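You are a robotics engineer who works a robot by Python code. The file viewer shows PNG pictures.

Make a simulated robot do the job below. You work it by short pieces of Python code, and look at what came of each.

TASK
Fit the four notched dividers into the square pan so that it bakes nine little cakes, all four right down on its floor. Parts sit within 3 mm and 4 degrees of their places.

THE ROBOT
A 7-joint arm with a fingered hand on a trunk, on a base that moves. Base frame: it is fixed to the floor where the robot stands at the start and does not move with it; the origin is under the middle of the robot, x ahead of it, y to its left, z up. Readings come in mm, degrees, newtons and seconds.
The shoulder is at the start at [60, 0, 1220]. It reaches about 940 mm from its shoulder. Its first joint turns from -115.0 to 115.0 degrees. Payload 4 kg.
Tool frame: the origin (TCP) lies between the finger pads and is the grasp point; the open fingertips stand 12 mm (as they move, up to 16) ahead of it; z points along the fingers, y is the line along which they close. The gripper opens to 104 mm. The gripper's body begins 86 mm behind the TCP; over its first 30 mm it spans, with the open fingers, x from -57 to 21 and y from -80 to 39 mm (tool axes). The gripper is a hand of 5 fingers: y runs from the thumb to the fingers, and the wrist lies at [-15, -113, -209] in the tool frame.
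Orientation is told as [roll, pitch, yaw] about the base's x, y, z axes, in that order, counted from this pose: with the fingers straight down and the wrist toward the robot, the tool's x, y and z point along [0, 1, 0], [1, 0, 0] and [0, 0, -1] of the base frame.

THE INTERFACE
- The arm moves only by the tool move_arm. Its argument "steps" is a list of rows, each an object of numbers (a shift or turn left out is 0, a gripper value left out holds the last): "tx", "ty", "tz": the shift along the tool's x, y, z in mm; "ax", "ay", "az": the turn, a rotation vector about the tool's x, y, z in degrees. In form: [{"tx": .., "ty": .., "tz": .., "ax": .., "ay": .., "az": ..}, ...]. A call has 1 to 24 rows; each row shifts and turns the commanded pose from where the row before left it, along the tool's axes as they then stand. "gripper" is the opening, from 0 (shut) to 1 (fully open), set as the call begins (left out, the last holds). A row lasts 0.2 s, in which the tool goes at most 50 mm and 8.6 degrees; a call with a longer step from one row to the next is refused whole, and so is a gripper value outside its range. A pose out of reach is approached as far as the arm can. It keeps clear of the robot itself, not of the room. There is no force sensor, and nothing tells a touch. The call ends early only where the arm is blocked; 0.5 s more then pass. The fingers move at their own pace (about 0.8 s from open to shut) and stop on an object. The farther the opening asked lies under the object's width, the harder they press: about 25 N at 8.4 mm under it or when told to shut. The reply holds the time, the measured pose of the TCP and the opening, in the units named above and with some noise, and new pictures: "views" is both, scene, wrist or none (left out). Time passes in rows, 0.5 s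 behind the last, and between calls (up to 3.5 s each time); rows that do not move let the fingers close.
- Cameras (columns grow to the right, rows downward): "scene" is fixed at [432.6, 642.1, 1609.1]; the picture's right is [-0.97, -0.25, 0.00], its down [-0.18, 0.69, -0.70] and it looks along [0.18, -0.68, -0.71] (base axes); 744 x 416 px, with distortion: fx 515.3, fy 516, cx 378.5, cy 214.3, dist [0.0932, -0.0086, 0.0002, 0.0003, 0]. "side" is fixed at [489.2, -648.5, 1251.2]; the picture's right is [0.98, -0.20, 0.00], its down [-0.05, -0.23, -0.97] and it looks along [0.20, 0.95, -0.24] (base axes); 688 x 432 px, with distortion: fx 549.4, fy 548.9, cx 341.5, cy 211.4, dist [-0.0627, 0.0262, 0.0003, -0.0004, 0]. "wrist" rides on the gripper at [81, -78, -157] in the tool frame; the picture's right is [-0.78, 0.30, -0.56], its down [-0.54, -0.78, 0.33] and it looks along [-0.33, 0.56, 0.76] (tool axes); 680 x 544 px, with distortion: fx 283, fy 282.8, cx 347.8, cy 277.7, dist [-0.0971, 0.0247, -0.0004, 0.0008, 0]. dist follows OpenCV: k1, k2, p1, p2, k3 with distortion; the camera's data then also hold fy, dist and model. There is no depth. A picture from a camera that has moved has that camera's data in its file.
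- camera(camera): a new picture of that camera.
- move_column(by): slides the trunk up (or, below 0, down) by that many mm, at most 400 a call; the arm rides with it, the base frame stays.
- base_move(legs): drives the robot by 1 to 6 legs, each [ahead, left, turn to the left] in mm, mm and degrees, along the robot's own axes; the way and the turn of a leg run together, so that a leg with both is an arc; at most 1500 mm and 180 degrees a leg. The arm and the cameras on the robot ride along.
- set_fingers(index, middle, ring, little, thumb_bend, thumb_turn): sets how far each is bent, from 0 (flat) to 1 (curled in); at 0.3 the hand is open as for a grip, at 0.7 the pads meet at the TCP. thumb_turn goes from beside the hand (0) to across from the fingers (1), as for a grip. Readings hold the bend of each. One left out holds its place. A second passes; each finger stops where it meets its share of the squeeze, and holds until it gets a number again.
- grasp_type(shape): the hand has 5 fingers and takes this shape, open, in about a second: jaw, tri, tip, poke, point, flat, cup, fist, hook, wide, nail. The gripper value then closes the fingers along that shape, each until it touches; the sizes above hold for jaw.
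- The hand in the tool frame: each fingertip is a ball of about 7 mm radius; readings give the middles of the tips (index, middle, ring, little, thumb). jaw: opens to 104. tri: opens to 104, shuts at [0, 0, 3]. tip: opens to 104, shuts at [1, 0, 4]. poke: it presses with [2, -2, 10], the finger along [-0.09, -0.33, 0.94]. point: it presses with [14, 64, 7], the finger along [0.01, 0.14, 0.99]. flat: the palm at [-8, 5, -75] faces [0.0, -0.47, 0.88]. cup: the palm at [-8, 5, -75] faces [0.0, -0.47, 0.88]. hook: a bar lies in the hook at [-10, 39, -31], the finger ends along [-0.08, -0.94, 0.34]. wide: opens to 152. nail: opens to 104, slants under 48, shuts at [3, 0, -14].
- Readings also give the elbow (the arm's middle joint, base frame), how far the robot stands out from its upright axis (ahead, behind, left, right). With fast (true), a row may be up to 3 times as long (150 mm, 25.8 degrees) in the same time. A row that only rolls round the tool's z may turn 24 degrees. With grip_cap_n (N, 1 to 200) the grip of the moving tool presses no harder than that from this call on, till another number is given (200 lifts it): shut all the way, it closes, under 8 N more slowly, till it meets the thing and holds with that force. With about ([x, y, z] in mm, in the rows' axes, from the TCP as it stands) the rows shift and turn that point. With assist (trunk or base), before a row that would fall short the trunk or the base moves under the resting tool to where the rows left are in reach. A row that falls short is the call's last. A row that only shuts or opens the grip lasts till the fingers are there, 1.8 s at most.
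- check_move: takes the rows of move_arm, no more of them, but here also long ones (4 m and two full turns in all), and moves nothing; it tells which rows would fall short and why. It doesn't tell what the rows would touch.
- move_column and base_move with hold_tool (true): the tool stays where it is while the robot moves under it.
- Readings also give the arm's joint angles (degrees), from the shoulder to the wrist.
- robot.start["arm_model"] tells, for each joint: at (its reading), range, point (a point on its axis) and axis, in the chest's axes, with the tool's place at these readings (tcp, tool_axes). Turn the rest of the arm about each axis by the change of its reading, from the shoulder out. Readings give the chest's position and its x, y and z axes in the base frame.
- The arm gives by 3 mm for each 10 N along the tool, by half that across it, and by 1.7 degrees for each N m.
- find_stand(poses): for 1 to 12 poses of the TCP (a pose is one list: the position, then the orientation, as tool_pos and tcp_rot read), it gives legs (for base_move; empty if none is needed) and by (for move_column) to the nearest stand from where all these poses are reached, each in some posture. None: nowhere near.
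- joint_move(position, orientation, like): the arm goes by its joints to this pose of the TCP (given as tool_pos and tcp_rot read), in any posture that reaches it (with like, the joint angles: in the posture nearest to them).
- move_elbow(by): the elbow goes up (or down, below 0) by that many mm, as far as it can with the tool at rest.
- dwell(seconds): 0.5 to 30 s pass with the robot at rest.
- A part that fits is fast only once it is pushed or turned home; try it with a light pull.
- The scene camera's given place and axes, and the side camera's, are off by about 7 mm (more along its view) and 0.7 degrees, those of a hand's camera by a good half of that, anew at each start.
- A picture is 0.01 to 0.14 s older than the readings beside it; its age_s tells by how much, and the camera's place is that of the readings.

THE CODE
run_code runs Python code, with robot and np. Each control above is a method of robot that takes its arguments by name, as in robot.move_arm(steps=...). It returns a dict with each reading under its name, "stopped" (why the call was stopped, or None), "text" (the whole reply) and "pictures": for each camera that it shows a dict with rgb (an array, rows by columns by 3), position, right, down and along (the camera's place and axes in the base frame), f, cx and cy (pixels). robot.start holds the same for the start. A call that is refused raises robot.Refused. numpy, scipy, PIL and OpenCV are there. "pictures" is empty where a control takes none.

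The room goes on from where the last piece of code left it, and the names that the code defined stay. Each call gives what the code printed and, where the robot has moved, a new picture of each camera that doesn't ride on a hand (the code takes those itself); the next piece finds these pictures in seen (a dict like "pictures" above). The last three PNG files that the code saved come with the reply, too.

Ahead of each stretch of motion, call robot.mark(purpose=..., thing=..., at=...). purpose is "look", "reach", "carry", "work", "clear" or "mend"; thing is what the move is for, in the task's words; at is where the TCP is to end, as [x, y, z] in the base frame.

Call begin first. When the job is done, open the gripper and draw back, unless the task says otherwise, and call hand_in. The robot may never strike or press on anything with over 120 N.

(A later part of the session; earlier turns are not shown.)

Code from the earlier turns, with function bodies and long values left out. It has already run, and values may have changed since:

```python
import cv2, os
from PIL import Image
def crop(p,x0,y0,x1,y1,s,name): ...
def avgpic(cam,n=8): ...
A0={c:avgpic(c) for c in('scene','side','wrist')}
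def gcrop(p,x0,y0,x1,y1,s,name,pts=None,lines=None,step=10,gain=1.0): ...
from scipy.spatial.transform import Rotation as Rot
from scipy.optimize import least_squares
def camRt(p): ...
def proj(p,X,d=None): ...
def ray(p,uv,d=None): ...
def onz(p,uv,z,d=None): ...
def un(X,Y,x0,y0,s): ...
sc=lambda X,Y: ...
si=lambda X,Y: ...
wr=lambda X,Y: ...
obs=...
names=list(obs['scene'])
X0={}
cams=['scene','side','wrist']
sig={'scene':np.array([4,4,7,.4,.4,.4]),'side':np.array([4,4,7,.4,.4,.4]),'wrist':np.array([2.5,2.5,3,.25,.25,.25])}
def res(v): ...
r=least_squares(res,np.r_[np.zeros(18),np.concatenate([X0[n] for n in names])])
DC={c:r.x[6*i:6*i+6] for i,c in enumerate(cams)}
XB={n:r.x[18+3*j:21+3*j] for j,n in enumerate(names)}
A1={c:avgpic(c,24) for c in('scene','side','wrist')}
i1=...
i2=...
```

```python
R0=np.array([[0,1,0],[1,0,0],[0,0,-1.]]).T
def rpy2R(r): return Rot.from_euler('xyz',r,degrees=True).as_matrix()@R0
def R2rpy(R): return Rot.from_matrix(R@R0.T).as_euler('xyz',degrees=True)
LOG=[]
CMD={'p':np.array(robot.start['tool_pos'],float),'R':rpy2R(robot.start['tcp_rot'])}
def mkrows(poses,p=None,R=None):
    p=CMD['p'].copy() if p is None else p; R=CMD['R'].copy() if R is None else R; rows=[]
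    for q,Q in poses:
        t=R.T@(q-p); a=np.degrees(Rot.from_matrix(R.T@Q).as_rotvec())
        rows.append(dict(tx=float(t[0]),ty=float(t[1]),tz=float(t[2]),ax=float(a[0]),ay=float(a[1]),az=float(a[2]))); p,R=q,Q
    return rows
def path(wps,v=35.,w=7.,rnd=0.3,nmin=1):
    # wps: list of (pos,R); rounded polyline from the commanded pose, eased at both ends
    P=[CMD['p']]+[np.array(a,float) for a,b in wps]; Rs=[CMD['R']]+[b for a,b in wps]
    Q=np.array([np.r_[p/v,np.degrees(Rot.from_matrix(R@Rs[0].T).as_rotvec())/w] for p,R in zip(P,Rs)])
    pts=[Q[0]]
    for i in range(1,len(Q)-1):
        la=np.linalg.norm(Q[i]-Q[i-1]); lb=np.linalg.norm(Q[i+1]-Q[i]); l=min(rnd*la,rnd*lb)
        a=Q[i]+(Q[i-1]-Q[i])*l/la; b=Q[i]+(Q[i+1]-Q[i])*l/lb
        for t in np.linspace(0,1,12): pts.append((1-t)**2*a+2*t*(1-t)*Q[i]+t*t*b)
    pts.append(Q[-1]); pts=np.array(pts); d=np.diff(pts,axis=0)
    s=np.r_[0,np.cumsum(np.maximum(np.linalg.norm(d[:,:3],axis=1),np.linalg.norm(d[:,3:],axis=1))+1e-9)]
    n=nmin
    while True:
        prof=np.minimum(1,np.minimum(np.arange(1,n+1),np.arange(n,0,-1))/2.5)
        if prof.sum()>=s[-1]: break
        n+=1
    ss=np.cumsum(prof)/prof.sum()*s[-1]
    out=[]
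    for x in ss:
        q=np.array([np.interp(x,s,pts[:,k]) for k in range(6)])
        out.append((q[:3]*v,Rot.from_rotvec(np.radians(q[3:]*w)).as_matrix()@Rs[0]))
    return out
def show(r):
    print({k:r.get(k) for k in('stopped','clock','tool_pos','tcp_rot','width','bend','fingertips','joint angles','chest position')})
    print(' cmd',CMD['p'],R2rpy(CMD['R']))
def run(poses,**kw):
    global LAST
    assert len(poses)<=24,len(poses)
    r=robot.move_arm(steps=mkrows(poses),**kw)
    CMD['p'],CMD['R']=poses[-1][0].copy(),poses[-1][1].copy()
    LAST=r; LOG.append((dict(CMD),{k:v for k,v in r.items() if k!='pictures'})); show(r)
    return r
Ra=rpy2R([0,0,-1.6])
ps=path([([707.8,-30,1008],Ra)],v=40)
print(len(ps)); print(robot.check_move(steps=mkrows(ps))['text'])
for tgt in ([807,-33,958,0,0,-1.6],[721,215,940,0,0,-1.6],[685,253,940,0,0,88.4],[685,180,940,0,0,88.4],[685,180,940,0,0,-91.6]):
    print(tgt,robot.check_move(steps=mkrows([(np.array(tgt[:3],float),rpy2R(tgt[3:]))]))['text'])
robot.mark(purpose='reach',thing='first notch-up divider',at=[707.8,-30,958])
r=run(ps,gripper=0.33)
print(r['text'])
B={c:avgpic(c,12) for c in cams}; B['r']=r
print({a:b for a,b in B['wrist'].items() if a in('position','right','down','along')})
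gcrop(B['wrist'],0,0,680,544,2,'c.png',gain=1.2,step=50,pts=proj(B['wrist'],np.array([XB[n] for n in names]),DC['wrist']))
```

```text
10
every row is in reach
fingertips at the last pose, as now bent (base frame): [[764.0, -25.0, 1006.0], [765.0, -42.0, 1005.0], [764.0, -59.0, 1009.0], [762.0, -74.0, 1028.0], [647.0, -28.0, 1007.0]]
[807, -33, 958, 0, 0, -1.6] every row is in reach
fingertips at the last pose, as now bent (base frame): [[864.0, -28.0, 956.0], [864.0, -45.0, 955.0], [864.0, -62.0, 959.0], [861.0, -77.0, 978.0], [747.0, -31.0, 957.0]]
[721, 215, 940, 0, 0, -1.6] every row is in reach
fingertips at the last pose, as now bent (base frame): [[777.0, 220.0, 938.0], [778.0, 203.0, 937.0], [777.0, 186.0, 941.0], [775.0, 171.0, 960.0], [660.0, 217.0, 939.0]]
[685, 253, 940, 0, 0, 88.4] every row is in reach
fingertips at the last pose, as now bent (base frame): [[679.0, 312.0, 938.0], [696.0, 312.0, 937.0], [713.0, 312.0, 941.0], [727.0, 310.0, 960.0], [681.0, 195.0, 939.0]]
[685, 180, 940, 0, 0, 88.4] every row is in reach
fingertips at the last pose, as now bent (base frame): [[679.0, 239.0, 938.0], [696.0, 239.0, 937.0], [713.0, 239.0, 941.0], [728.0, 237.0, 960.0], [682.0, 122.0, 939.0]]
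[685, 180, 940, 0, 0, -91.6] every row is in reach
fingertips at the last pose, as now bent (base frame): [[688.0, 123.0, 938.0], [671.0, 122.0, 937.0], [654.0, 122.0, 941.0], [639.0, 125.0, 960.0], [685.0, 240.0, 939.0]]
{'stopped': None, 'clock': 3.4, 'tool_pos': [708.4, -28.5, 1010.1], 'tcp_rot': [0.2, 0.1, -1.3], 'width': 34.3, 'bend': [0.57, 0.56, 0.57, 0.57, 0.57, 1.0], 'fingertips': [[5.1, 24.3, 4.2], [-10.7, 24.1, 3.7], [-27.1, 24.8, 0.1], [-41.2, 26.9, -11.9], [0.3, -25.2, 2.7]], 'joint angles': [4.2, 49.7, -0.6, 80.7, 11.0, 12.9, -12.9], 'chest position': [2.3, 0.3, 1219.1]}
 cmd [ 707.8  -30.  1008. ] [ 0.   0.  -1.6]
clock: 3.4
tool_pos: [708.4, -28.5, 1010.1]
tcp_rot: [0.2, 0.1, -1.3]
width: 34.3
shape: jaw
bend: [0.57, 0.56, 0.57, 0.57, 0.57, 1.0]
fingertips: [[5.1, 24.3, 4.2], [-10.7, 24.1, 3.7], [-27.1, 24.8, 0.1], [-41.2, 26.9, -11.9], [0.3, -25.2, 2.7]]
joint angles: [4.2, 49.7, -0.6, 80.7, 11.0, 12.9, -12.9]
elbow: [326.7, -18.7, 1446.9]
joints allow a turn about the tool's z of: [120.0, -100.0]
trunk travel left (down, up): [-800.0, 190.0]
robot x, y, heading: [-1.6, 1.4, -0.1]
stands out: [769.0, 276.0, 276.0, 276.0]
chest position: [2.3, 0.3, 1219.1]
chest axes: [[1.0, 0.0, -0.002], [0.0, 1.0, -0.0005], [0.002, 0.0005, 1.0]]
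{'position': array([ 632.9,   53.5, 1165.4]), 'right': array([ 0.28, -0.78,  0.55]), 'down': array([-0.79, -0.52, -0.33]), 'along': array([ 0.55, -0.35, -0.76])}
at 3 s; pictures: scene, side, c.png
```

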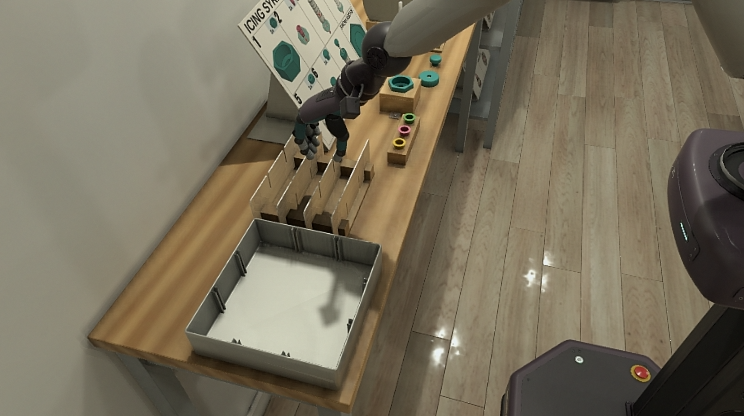

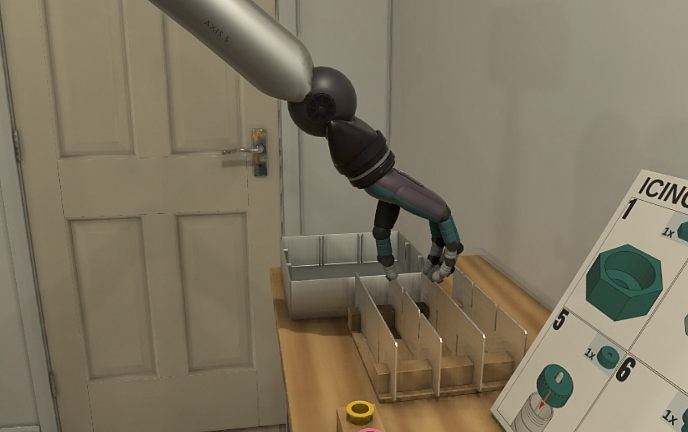

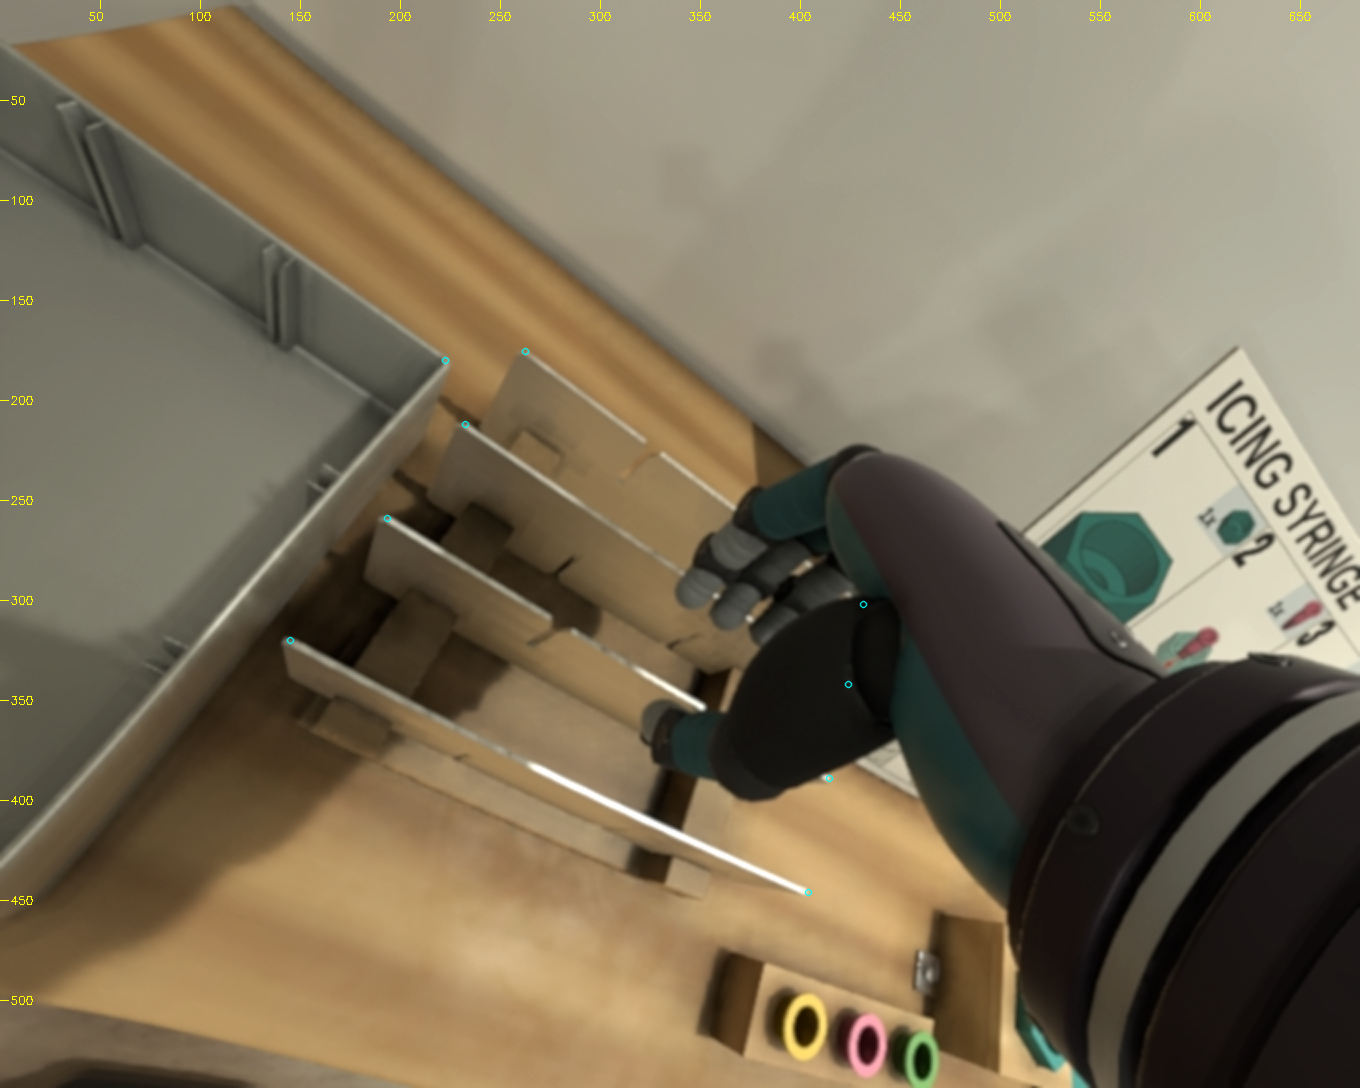

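```python
np.set_printoptions(precision=3)
# hand-eye from stated values
def toolfromcam(p):
    R,t=camRt(p); Rt=R@HE_R.T; return t-Rt@HE_t,Rt
HE_t=np.array([81,-78,-157.])
Rs=[rpy2R(robot.start['tcp_rot']).T@camRt(A1['wrist'])[0],rpy2R(r['tcp_rot']).T@camRt(B['wrist'])[0],Ra.T@camRt(B['wrist'])[0]]
for x in Rs: print(x.T.ravel())
HE_R=Rot.from_matrix(np.array(Rs)).mean().as_matrix()
for p in(A1['wrist'],B['wrist']):
    t,R=toolfromcam(p); print(t,R2rpy(R))
def tips(t,R,r): return t+np.array(r['fingertips'])@R.T
t,R=toolfromcam(B['wrist'])
T=tips(t,R,r)
gcrop(B['wrist'],10,30,240,250,6,'a.png',gain=1.3)
gcrop(B['wrist'],130,160,430,460,4,'b.png',gain=1.3,pts=proj(B['wrist'],T,DC['wrist']))
i1=gcrop(B['side'],350,220,480,320,6,None,gain=1.4,pts=proj(B['side'],T,DC['side']))
i2=gcrop(B['scene'],270,100,370,200,6,None,gain=1.4,pts=proj(B['scene'],T,DC['scene']))
Image.fromarray(np.hstack([i1,i2])).save('c.png')
```

```text
[-0.774  0.298 -0.558 -0.537 -0.776  0.331 -0.335  0.556  0.761]
[-0.775  0.296 -0.558 -0.535 -0.777  0.331 -0.336  0.555  0.761]
[-0.776  0.301 -0.555 -0.538 -0.775  0.332 -0.33   0.556  0.763]
[ 481.061   17.865 1208.804] [-0.071 -0.003 -0.103]
[ 708.696  -29.071 1008.139] [ 0.136  0.051 -1.449]
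at 3 s; pictures: a.png, b.png, c.png
```

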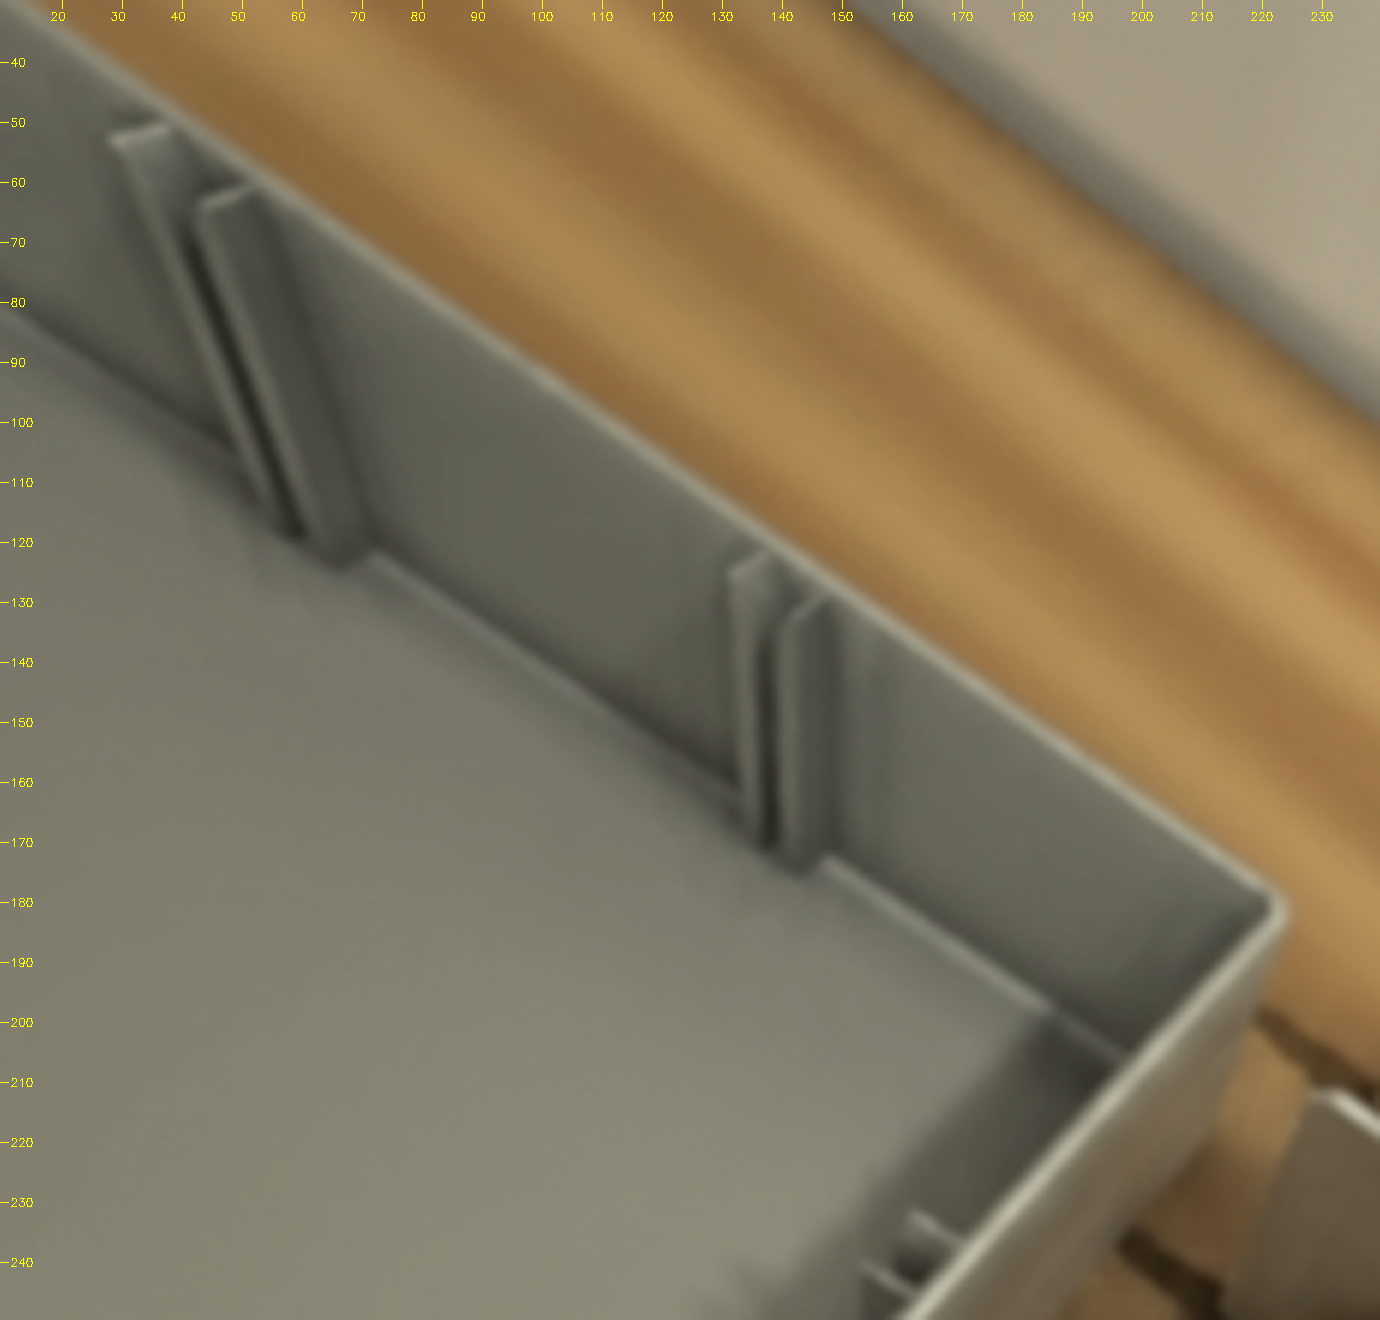

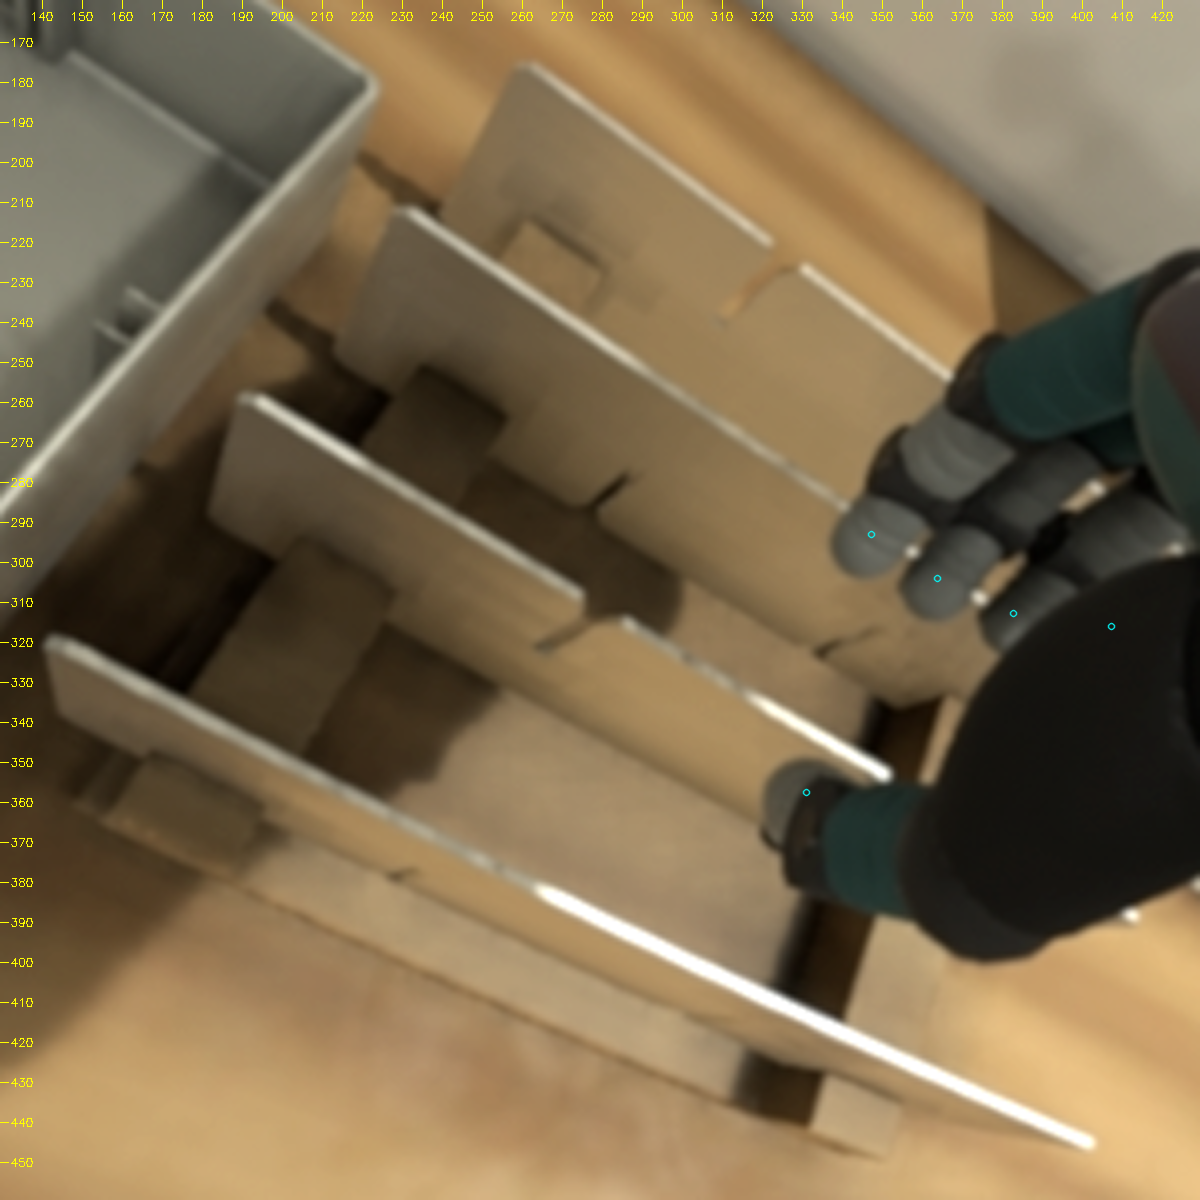

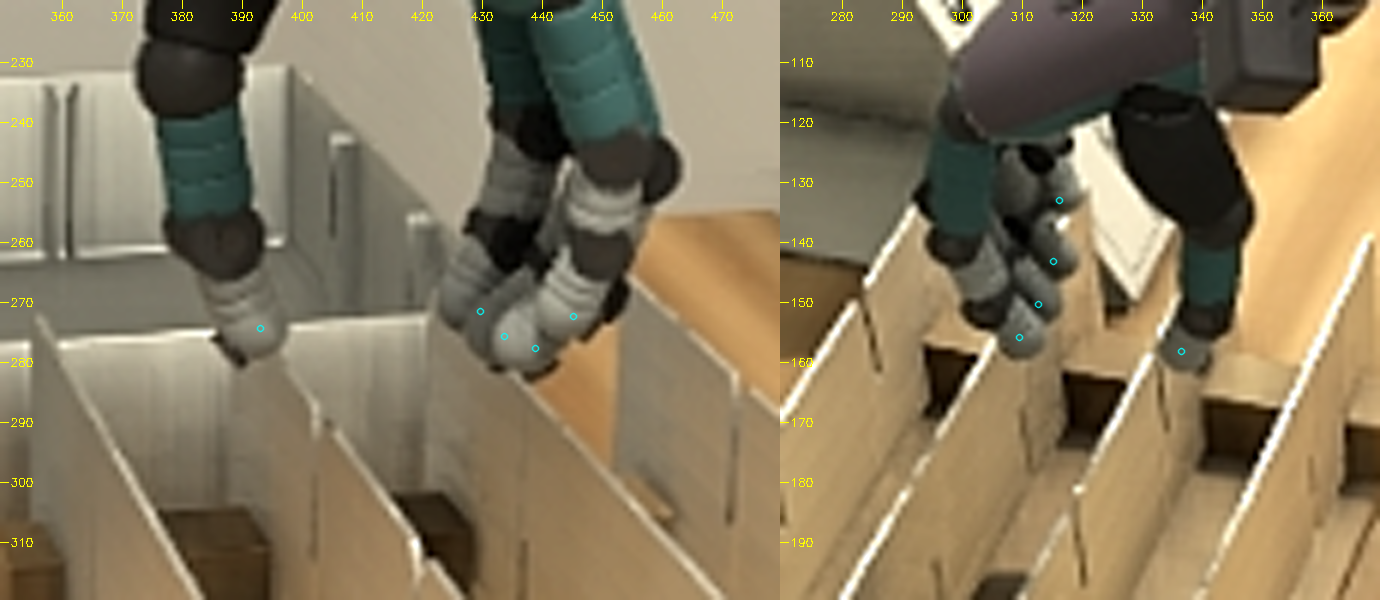

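```python
from scipy.ndimage import map_coordinates
from scipy.special import erf
Phi=lambda x:.5*(1+erf(x/np.sqrt(2)))
def gray(p): return p['rgbf']@np.array([.25,.4,.35])
def measline(p,d,A,Bq,kind='ridge',seg=10,half=5.,wmm=2.5,side=None,minc=12,sgm=None):
    # returns measured image points along the projected 3D segment
    A=np.array(A,float);Bq=np.array(Bq,float); G=p['rgbf']; H,W=G.shape[:2]
    uv=proj(p,A+np.linspace(0,1,50)[:,None]*(Bq-A),d); L=np.linalg.norm(np.diff(uv,axis=0),axis=1).sum()
    n=max(1,int(L/seg)); out=[]; s=np.arange(-half,half+.01,.25)
    for i in range(n):
        ts=np.linspace(i/n,(i+1)/n,13); X=A+ts[:,None]*(Bq-A); q=proj(p,X,d)
        if q.min()<half+1 or q[:,0].max()>W-half-2 or q[:,1].max()>H-half-2: continue
        tg=q[-1]-q[0]; tg/=np.linalg.norm(tg); nm=np.array([-tg[1],tg[0]])
        P=q[:,None,:]+s[None,:,None]*nm
        pr=np.stack([map_coordinates(G[...,k],[P[...,1],P[...,0]],order=1).mean(0) for k in range(3)],1)
        best=None
        if kind=='ridge':
            w=1.5
            if side is not None: w=max(.6,abs((proj(p,X[6]+side*wmm/2,d)[0]-proj(p,X[6]-side*wmm/2,d)[0])@nm))
        for sg in ([.6,.8,1.05,1.35] if sgm is None else [sgm]):
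            for s0 in np.arange(-half+2,half-2+.01,.05):
                if kind=='ridge':
                    a=Phi((s-s0+w/2)/sg); b=Phi((s-s0-w/2)/sg); M=np.c_[1-a,a-b,b]
                else:
                    a=Phi((s-s0)/sg); M=np.c_[1-a,a]
                c=np.linalg.lstsq(M,pr,rcond=None)[0]; e=np.sqrt(((M@c-pr)**2).mean())
                if kind=='ridge':
                    con=c[1].mean()-max(c[0].mean(),c[2].mean())
                    if con<0: continue
                else: con=np.linalg.norm(c[1]-c[0])/np.sqrt(3)
                if best is None or e<best[0]: best=(e,s0,con,sg)
        if best and best[2]>minc and best[0]<.15*best[2] and abs(best[1])<half-2.1: out.append(np.r_[q[6]+best[1]*nm,best[0],best[2],best[3],best[1]])
    return np.array(out).reshape(-1,6)
def linedist(p,d,uv,A,Bq):
    t,v=ray(p,uv,d); n=np.cross(A-t,Bq-t); n/=np.linalg.norm(n); return v@n*p['f']
def Rz(a): return Rot.from_euler('z',a,degrees=True).as_matrix()
ez=np.array([0,0,1.])
PAN=np.array([685.,216.1,-1.7,953.7,111.5])  # cx,cy,yaw,zrim,half (wall centre line)
def panpt(pan,x,y,z=0): return np.array([pan[0],pan[1],pan[3]])+Rz(pan[2])@np.array([x,y,z],float)
def rim(pan,k,f0=-.92,f1=.92):
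    a=pan[4]; e={'xp':lambda f:(a,f*a),'xm':lambda f:(-a,f*a),'yp':lambda f:(f*a,a),'ym':lambda f:(f*a,-a)}[k]
    return panpt(pan,*e(f0)),panpt(pan,*e(f1))
DV=np.array([[658.05,-29.0,-1.65],[707.85,-30.4,-1.65],[757.4,-32,-1.65],[807.2,-33.5,-1.65]]); ZT=970.2
def dvpt(dv,zt,y,z=0,x=0): return np.array([dv[0],dv[1],zt])+Rz(dv[2])@np.array([x,y,z],float)
V={'sc':(A1['scene'],'scene'),'si':(A1['side'],'side'),'w0':(A1['wrist'],'wrist'),'w1':(B['wrist'],'wrist')}
LM=[]
for vn,(p,c) in V.items():
    for k in('xp','xm','yp','ym'):
        if vn=='si' and k in('xp','xm'): continue
        m=measline(p,DC[c],*rim(PAN,k),side=np.array([1.,0,0]) if k[0]=='x' else np.array([0,1.,0]),wmm=2)
        if len(m): LM.append((vn,'rim',k,m)); print(vn,k,len(m),np.round(m[:,5],1))
    for i in range(4):
        ms=[measline(p,DC[c],dvpt(DV[i],ZT,a),dvpt(DV[i],ZT,b),side=np.array([1.,0,0])) for a,b in((-102,-46),(-28,28),(46,102))]
        m=np.vstack(ms)
        if len(m): LM.append((vn,'dv',i,m)); print(vn,i,len(m),np.round(m[:,5],1))
```

```text
sc xp 12 [1.1 1.2 1.2 1.2 1.2 1.3 1.3 1.3 1.3 1.3 1.4 1.3]
sc xm 4 [-0.2 -0.1 -0.1 -0.1]
sc yp 3 [-0.4 -0.5 -0.8]
sc ym 11 [1.2 1.3 1.2 1.2 1.2 1.2 1.2 1.2 1.3 1.2 1.3]
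sc 0 5 [0.5 0.4 0.4 0.5 0.6]
sc 1 5 [0.3 0.2 0.3 0.3 0.4]
sc 2 6 [0.3 0.2 0.2 0.2 0.3 0.3]
sc 3 6 [0.  0.  0.  0.1 0.1 0.1]
si yp 10 [ 0.2  0.1  0.1  0.3 -0.  -0.1  0.3  0.1  0.2  0.4]
si ym 13 [0.4 0.4 0.3 0.4 0.6 0.6 0.5 0.5 0.5 0.4 0.4 0.5 0.6]
si 0 4 [-0.1 -0.1 -0.  -0.1]
si 1 4 [ 0.1 -0.   0.  -0. ]
si 2 5 [0.3 0.2 0.3 0.2 0.3]
si 3 2 [0.4 0.4]
w0 xp 12 [ 1.1  1.   0.9  0.6  0.5  0.7  0.6  0.3  0.3  0.2  0.2 -0.1]
w0 xm 8 [-1.5 -1.7 -1.9 -2.  -2.1 -2.2 -1.9 -2. ]
w0 yp 9 [-1.4 -1.4 -1.3 -1.1 -1.1 -1.1 -1.  -0.9 -0.4]
w0 ym 10 [1.5 1.5 1.4 1.5 1.5 1.3 1.3 1.3 1.  1.3]
w0 0 8 [0.1 0.2 0.2 0.1 0.1 0.1 0.1 0.1]
w0 1 7 [0.4 0.3 0.2 0.2 0.1 0.2 0.1]
w0 2 7 [2.8 0.2 0.2 0.2 0.3 0.2 0.2]
w0 3 5 [0.5 0.9 0.7 0.8 0.8]
w1 xp 31 [1.  1.1 1.  1.1 1.  1.  1.  1.1 1.1 1.1 1.1 0.8 0.8 1.2 1.1 1.  1.1 1.2 1.2 1.2 1.2 1.1 1.1 1.1 1.1 1.  1.  1.1 1.5 0.9 1.1]
w1 0 21 [-0.4 -0.4 -0.5 -0.4 -0.5 -0.4 -0.4 -0.5 -0.4 -0.4 -0.4 -0.4 -0.5 -0.5 -0.5 -0.4 -0.5 -0.4 -0.4 -0.2 -0.3]
w1 1 12 [-0.4 -0.6 -0.6 -0.6 -0.5 -0.5 -0.5 -0.5 -0.6 -0.6 -0.5 -0.5]
w1 2 11 [-0.2 -0.5 -0.5 -0.4 -0.5 -0.5 -0.4 -0.5 -0.5 -0.5 -0.5]
w1 3 12 [-0.5 -0.1 -0.5 -0.6 -0.6 -0.7 -0.7 -0.7 -0.7 -0.7 -0.6 -0.6]
at 3 s; pictures: none, as the robot has not moved
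```

```python
def alongprof(p,d,A,Bq,n=200):
    X=np.array(A)+np.linspace(0,1,n)[:,None]*(np.array(Bq)-np.array(A)); q=proj(p,X,d)
    return map_coordinates(gray(p),[q[:,1],q[:,0]],order=1),q
w1=lambda X,Y:un(X,Y,130,160,4)
# notch mouth middles on the top edge (by eye): (view, divider, side, uv)
PTS=[('w1',1,1,w1(603,610)),('w1',3,1,w1(787,255)),('sc',3,1,sc(227,415)),('sc',3,-1,sc(338,238)),('sc',1,1,sc(586,481)),('sc',1,-1,sc(683,298)),
     ('si',1,1,si(671,348)),('si',1,-1,si(752,461)),('si',3,1,si(1021,320)),('si',3,-1,si(1140,428))]
ENDS=[('w1',0,1,w1(50,641)),('w1',0,-1,w1(1094,1146)),('w1',1,1,w1(243,396)),('w1',2,1,w1(399,207)),('w1',3,1,w1(520,62))]
for c,vn in(('scene','sc'),('side','si'),('wrist','w0')):
    for n,uv in obs[c].items():
        if n[0]!='P': ENDS.append((vn,int(n[0])-1,1 if n[1]=='p' else -1,uv))
t0,Rt0=toolfromcam(A1['wrist']); T0=tips(t0,Rt0,robot.start); T1=T
s0=lambda X,Y:un(X,Y,130,0,5); c0=lambda X,Y:un(X-850,Y,395,0,5); s1=lambda X,Y:un(X,Y,350,220,6); c1=lambda X,Y:un(X-780,Y,270,100,6)
TIP=[('si',T0[4],s0(178,564)),('si',T0[3],s0(694,470)),('sc',T0[4],c0(1388,471)),('sc',T0[0],c0(954,435)),
     ('si',T1[4],s1(258,331)),('si',T1[3],s1(562,319)),('sc',T1[0],c1(1021,338)),('sc',T1[4],c1(1183,350)),
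     ('w1',T1[0],w1(867,541)),('w1',T1[1],w1(937,584)),('w1',T1[4],w1(803,801))]
wv=['w0','w1']
def unpack(v):
    D={c:v[6*i:6*i+6] for i,c in enumerate(cams)}
    return D,v[18:23],v[23:35].reshape(4,3),v[35],v[36],v[37],{n:v[38+6*i:44+6*i] for i,n in enumerate(wv)}
def res(v,verbose=False):
    D,pan,dv,zt,hl,pit,E=unpack(v); out=[D[c]/sig[c] for c in cams]+[E[n]/np.array([.3,.3,.3,.05,.05,.05]) for n in wv]
    dd=lambda vn:D[V[vn][1]]+E.get(vn,0)
    for vn,kind,k,m in LM:
        a,b=rim(pan,k) if kind=='rim' else (dvpt(dv[k],zt,-100),dvpt(dv[k],zt,100))
        e=linedist(V[vn][0],dd(vn),m[:,:2],a,b); out.append(e/(.12*np.sqrt(max(len(m),3)/2)))
        if verbose: print(vn,kind,k,np.round(e.mean(),2),np.round(e.std(),2))
    for L,l,sg in((PTS,pit,.4),(ENDS,hl,.8)):
        for vn,k,s,uv in L:
            e=proj(V[vn][0],dvpt(dv[k],zt,s*l),dd(vn))[0]-uv; out.append(e/sg)
            if verbose: print(vn,k,s,e)
    for vn,X,uv in TIP:
        e=proj(V[vn][0],X,dd(vn))[0]-uv; out.append(e/.8)
        if verbose: print('tip',vn,e)
    return np.concatenate(out)
v0=np.r_[np.concatenate([DC[c] for c in cams]),PAN,DV.ravel(),ZT,108.5,36.5,np.zeros(12)]
rr=least_squares(res,v0,loss='soft_l1'); res(rr.x,True)
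DC,PAN,DV,ZT,HL,PIT,E=unpack(rr.x); print(rr.cost,DC,PAN,DV,ZT,HL,PIT,E,sep='\n')
print(np.sqrt(np.diag(np.linalg.inv(rr.jac.T@rr.jac)))[:38])
```

```text
sc rim xp -0.02 0.04
sc rim xm 0.05 0.03
sc rim yp -0.07 0.18
sc rim ym 0.03 0.04
sc dv 0 -0.02 0.05
sc dv 1 0.0 0.06
sc dv 2 0.02 0.04
sc dv 3 0.02 0.03
si rim yp 0.02 0.13
si rim ym -0.03 0.09
si dv 0 -0.01 0.03
si dv 1 0.0 0.04
si dv 2 0.04 0.07
si dv 3 0.02 0.02
w0 rim xp -0.09 0.18
w0 rim xm -0.05 0.15
w0 rim yp 0.02 0.14
w0 rim ym 0.0 0.08
w0 dv 0 0.0 0.09
w0 dv 1 0.01 0.05
w0 dv 2 0.24 0.84
w0 dv 3 0.36 0.19
w1 rim xp 0.04 0.11
w1 dv 0 0.03 0.05
w1 dv 1 0.03 0.05
w1 dv 2 -0.0 0.06
w1 dv 3 -0.06 0.12
w1 1 1 [ 0.047 -0.291]
w1 3 1 [-0.126 -0.135]
sc 3 1 [-0.013 -0.519]
sc 3 -1 [-0.069  0.032]
sc 1 1 [ 0.008 -0.285]
sc 1 -1 [-0.348  0.224]
si 1 1 [-0.321 -0.392]
si 1 -1 [ 0.286 -0.195]
si 3 1 [ 0.198 -0.041]
si 3 -1 [-0.08  -0.056]
w1 0 1 [ 0.43  -0.602]
w1 0 -1 [-0.044 -0.195]
w1 1 1 [ 1.605 -0.398]
w1 2 1 [ 0.585 -0.428]
w1 3 1 [ 1.066 -0.492]
sc 3 -1 [-0.007 -0.514]
sc 2 -1 [-0.323 -0.486]
sc 1 -1 [ 0.102 -0.813]
sc 0 -1 [-0.318 -0.376]
sc 3 1 [-0.306  0.267]
sc 2 1 [-0.636  0.491]
sc 1 1 [-0.473  0.372]
sc 0 1 [-0.399  0.505]
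si 0 1 [-0.007 -0.117]
si 1 1 [0.201 0.06 ]
si 2 1 [0.208 0.023]
si 3 1 [0.333 0.095]
si 0 -1 [-0.011 -0.645]
si 1 -1 [0.236 0.215]
si 2 -1 [0.306 0.054]
si 3 -1 [ 0.378 -0.098]
w0 0 1 [0.169 0.16 ]
w0 1 1 [0.462 0.079]
w0 2 1 [-0.239 -0.324]
w0 3 1 [-0.033 -0.178]
w0 0 -1 [0.627 0.027]
tip si [0.204 0.202]
tip si [-0.13  -0.189]
tip sc [-1.363 -0.284]
tip sc [-0.39   0.077]
tip si [-0.313 -0.241]
tip si [ 0.987 -0.506]
tip sc [ 0.348 -0.371]
tip sc [ 0.126 -0.116]
tip w1 [0.113 0.415]
tip w1 [-0.871  0.393]
tip w1 [-0.029 -0.045]
52.716901884522684
{'scene': array([-2.543,  1.714, -0.649, -1.039,  0.036,  0.793]), 'side': array([ 4.11 ,  2.457,  3.3  , -0.316, -0.135,  0.195]), 'wrist': array([ 2.263,  1.212, -4.706, -0.16 , -0.554,  0.061])}
[686.818 218.674  -1.845 953.83  114.127]
[[659.165 -27.457  -1.823]
 [709.145 -29.699  -1.883]
 [759.174 -30.915  -1.864]
 [809.162 -32.494  -1.871]]
970.0196313234642
109.6387581654534
36.95532049300844
{'w0': array([-0.086,  0.055,  0.127, -0.035, -0.069,  0.042]), 'w1': array([ 0.114, -0.039, -0.162,  0.026,  0.04 , -0.037])}
[2.357 2.    2.096 0.126 0.144 0.125 2.013 0.842 1.583 0.06  0.168 0.079 0.678 0.686 0.772 0.117 0.141 0.137 0.781 0.774 0.164 0.628 0.247 0.368 0.636 0.16
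 0.404 0.591 0.167 0.471 0.812 0.177 0.554 0.693 0.191 0.624 0.397 0.357]
at 3 s; pictures: none, as the robot has not moved
```

```python
OFF=np.array([0.9,0.9,0.1]); YOFF=0.15
Rg=rpy2R([0,0,-1.86-YOFF])
g=np.array([709.6,-29.7,959.])-OFF
robot.mark(purpose='reach',thing='first notch-up divider',at=g.tolist())
r=run(path([(g,Rg)],v=20))
r=run([(g,Rg)],gripper=0.0)
def snap(n=12):
    S={c:avgpic(c,n) for c in cams}; S['r']=LAST; S['cmd']={k:v.copy() for k,v in CMD.items()}
    S['t'],S['R']=toolfromcam(S['wrist']); print('tool from cam',S['t'],R2rpy(S['R'])); return S
C=snap()
def dvoutline(dv,zt,h=57,hl=110.5): return np.array([dvpt(dv,zt,-hl),dvpt(dv,zt,hl),dvpt(dv,zt,hl,-h),dvpt(dv,zt,-hl,-h),dvpt(dv,zt,-hl)])
def dens(L,n=12): return np.vstack([a+np.linspace(0,1,n)[:,None]*(b-a) for a,b in zip(L[:-1],L[1:])])
O=dens(dvoutline(DV[1],ZT))
gcrop(C['wrist'],130,130,490,460,4,'a.png',gain=1.3,lines=[proj(C['wrist'],O,DC['wrist'])])
gcrop(C['side'],340,230,500,410,6,'b.png',gain=1.3,lines=[proj(C['side'],O,DC['side'])])
```

```text
{'stopped': None, 'clock': 4.8, 'tool_pos': [708.7, -30.0, 958.9], 'tcp_rot': [0.1, 0.2, -1.9], 'width': 34.3, 'bend': [0.57, 0.56, 0.57, 0.57, 0.57, 1.0], 'fingertips': [[5.1, 24.3, 4.2], [-10.7, 24.1, 3.7], [-27.1, 24.8, 0.1], [-41.2, 26.9, -11.9], [0.3, -25.2, 2.7]], 'joint angles': [4.6, 55.3, 0.2, 80.1, 11.0, 7.9, -13.1], 'chest position': [2.5, 0.3, 1219.1]}
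 cmd [708.7 -30.6 958.9] [ 0.    0.   -2.01]
{'stopped': None, 'clock': 6.6, 'tool_pos': [708.0, -29.3, 959.0], 'tcp_rot': [0.0, 0.2, -1.6], 'width': 0.0, 'bend': [0.7, 0.71, 0.71, 0.71, 0.7, 1.0], 'fingertips': [[5.4, 3.4, 4.2], [-10.5, 4.3, 4.4], [-27.0, 3.8, -0.5], [-43.4, 3.7, -11.1], [0.2, -7.0, 2.2]], 'joint angles': [4.7, 55.3, 0.4, 80.0, 10.9, 7.9, -13.3], 'chest position': [3.4, 1.6, 1219.8]}
 cmd [708.7 -30.6 958.9] [ 0.    0.   -2.01]
tool from cam [708.488 -29.801 958.732] [ 0.02   0.177 -1.693]
at 7 s; pictures: scene, side, a.png, b.png
```

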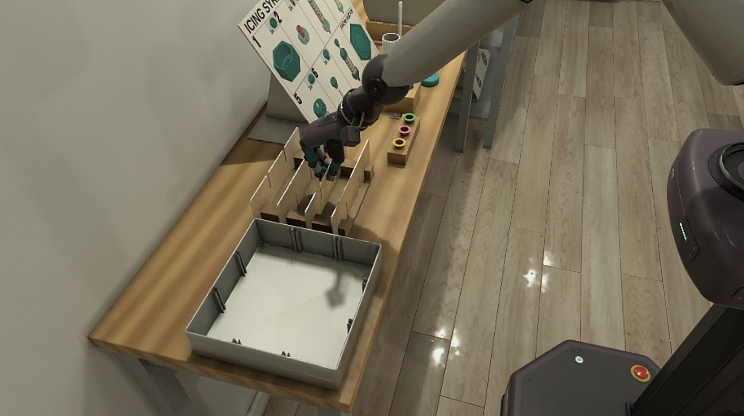

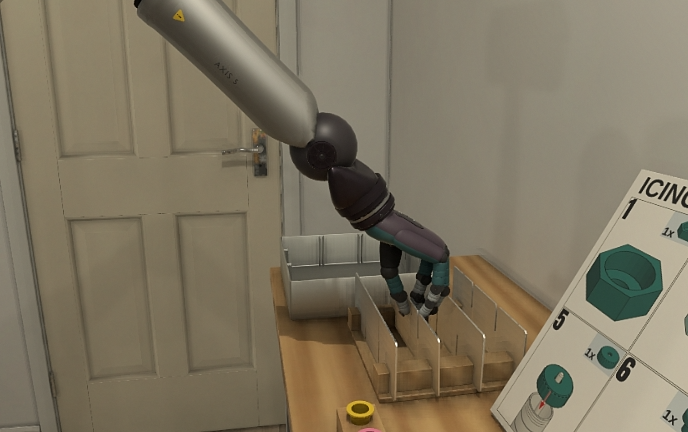

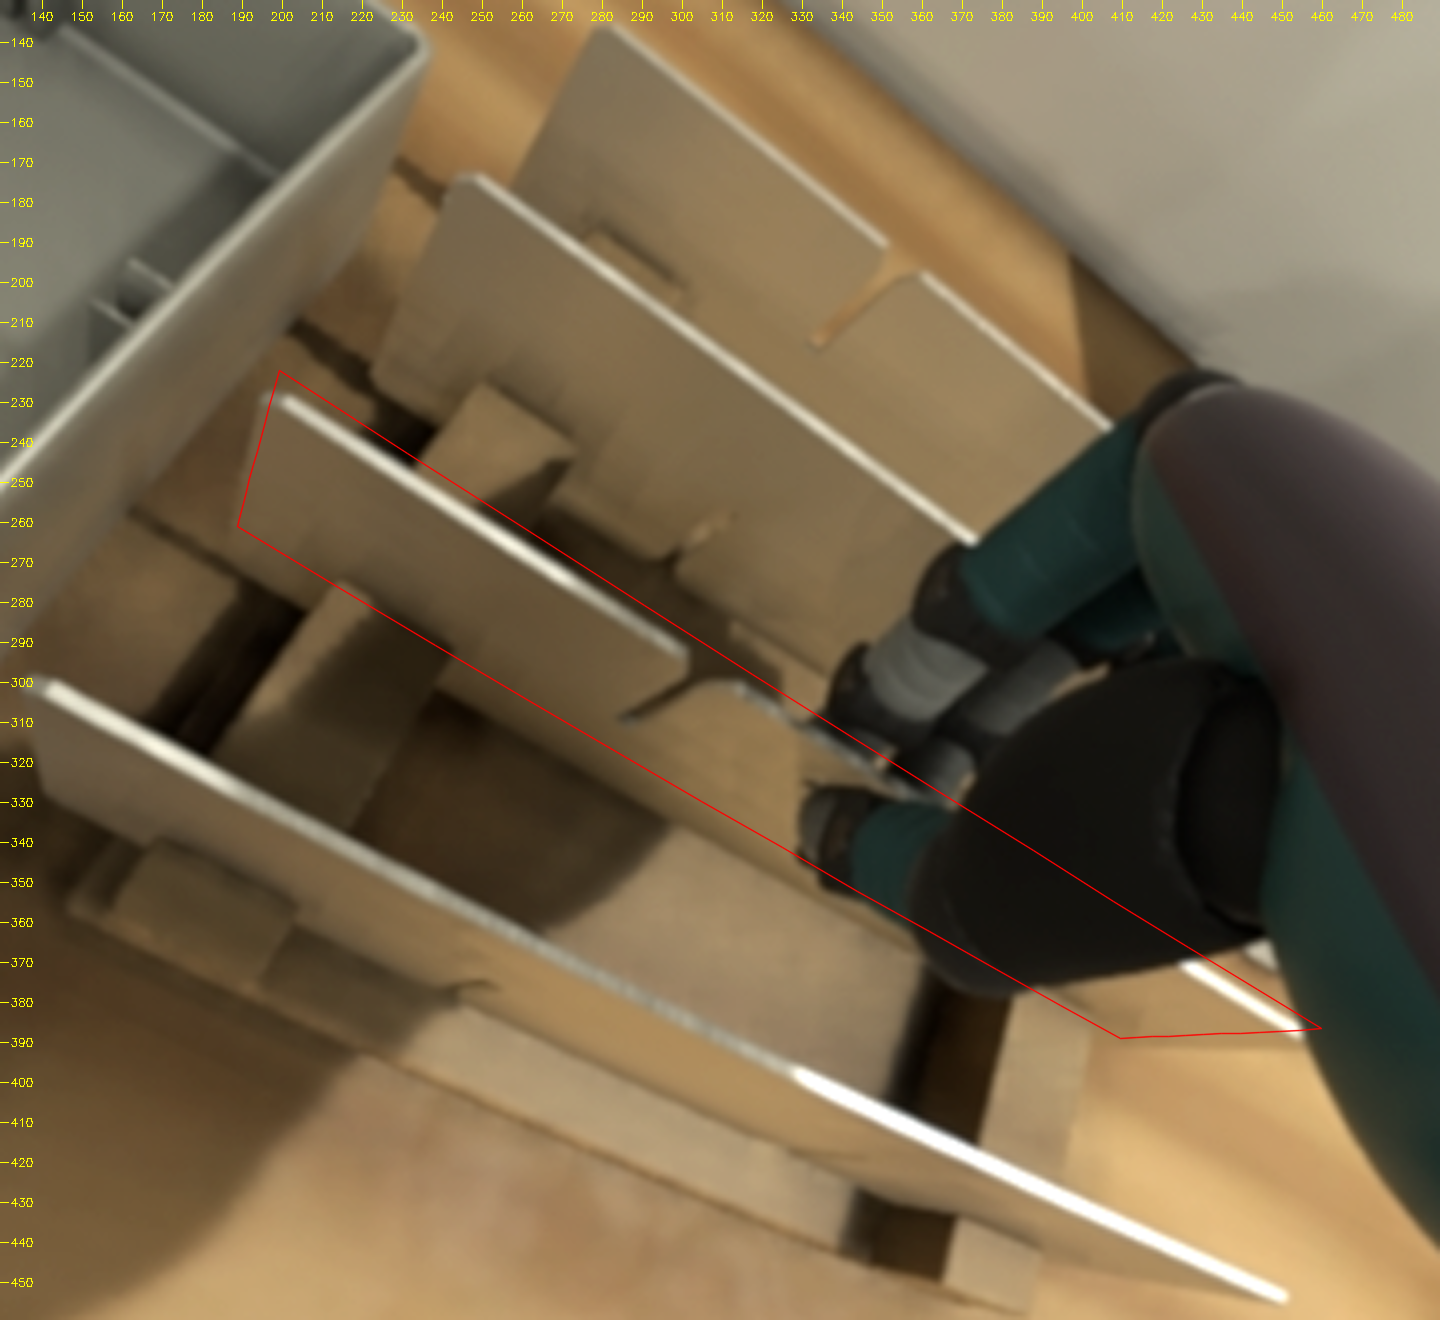

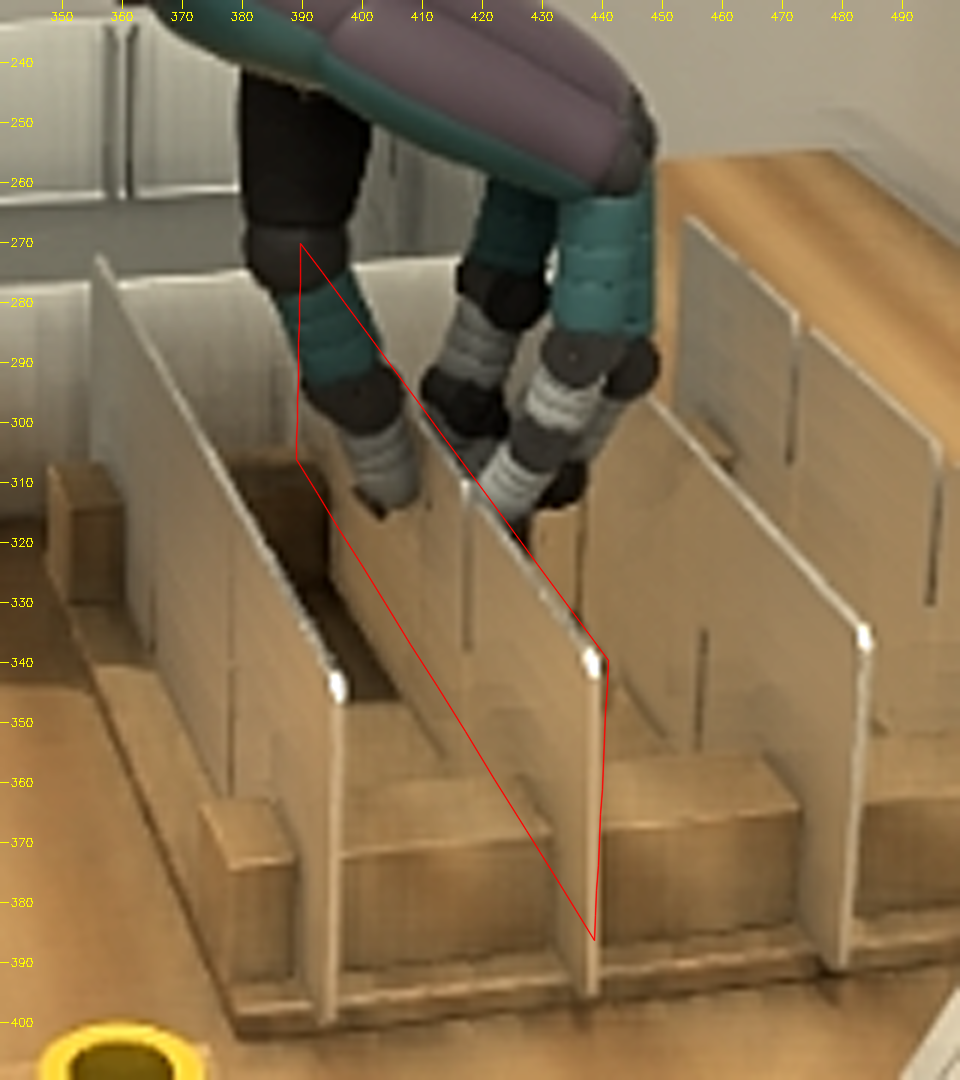

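```python
g2=g+[0,0,85]
robot.mark(purpose='carry',thing='first notch-up divider',at=g2.tolist())
r=run(path([(g2,Rg)],v=18))
Dn=snap()
O=dens(dvoutline(DV[1]+[-2,0,0],ZT+85,h=69))
gcrop(Dn['wrist'],130,130,490,460,4,'a.png',gain=1.3,lines=[proj(Dn['wrist'],O,DC['wrist'])])
gcrop(Dn['side'],350,180,490,350,7,'b.png',gain=1.3,lines=[proj(Dn['side'],O,DC['side'])])
gcrop(Dn['scene'],260,80,380,220,8,'c.png',gain=1.3,lines=[proj(Dn['scene'],O,DC['scene'])])
```

```text
{'stopped': None, 'clock': 8.6, 'tool_pos': [707.1, -29.8, 1043.6], 'tcp_rot': [0.1, 0.1, -1.8], 'width': 0.0, 'bend': [0.68, 0.71, 0.72, 0.72, 0.71, 1.0], 'fingertips': [[6.0, 5.5, 4.9], [-11.3, 3.0, 4.4], [-27.3, 1.0, 0.4], [-41.8, 0.1, -12.9], [2.0, -5.6, 1.9]], 'joint angles': [3.1, 46.0, -2.2, 80.5, 10.5, 16.9, -11.3], 'chest position': [2.8, 0.6, 1220.9]}
 cmd [ 708.7  -30.6 1043.9] [ 0.    0.   -2.01]
tool from cam [ 707.97   -29.995 1044.082] [ 0.105  0.199 -1.944]
at 9 s; pictures: scene, side, a.png, b.png, c.png
```

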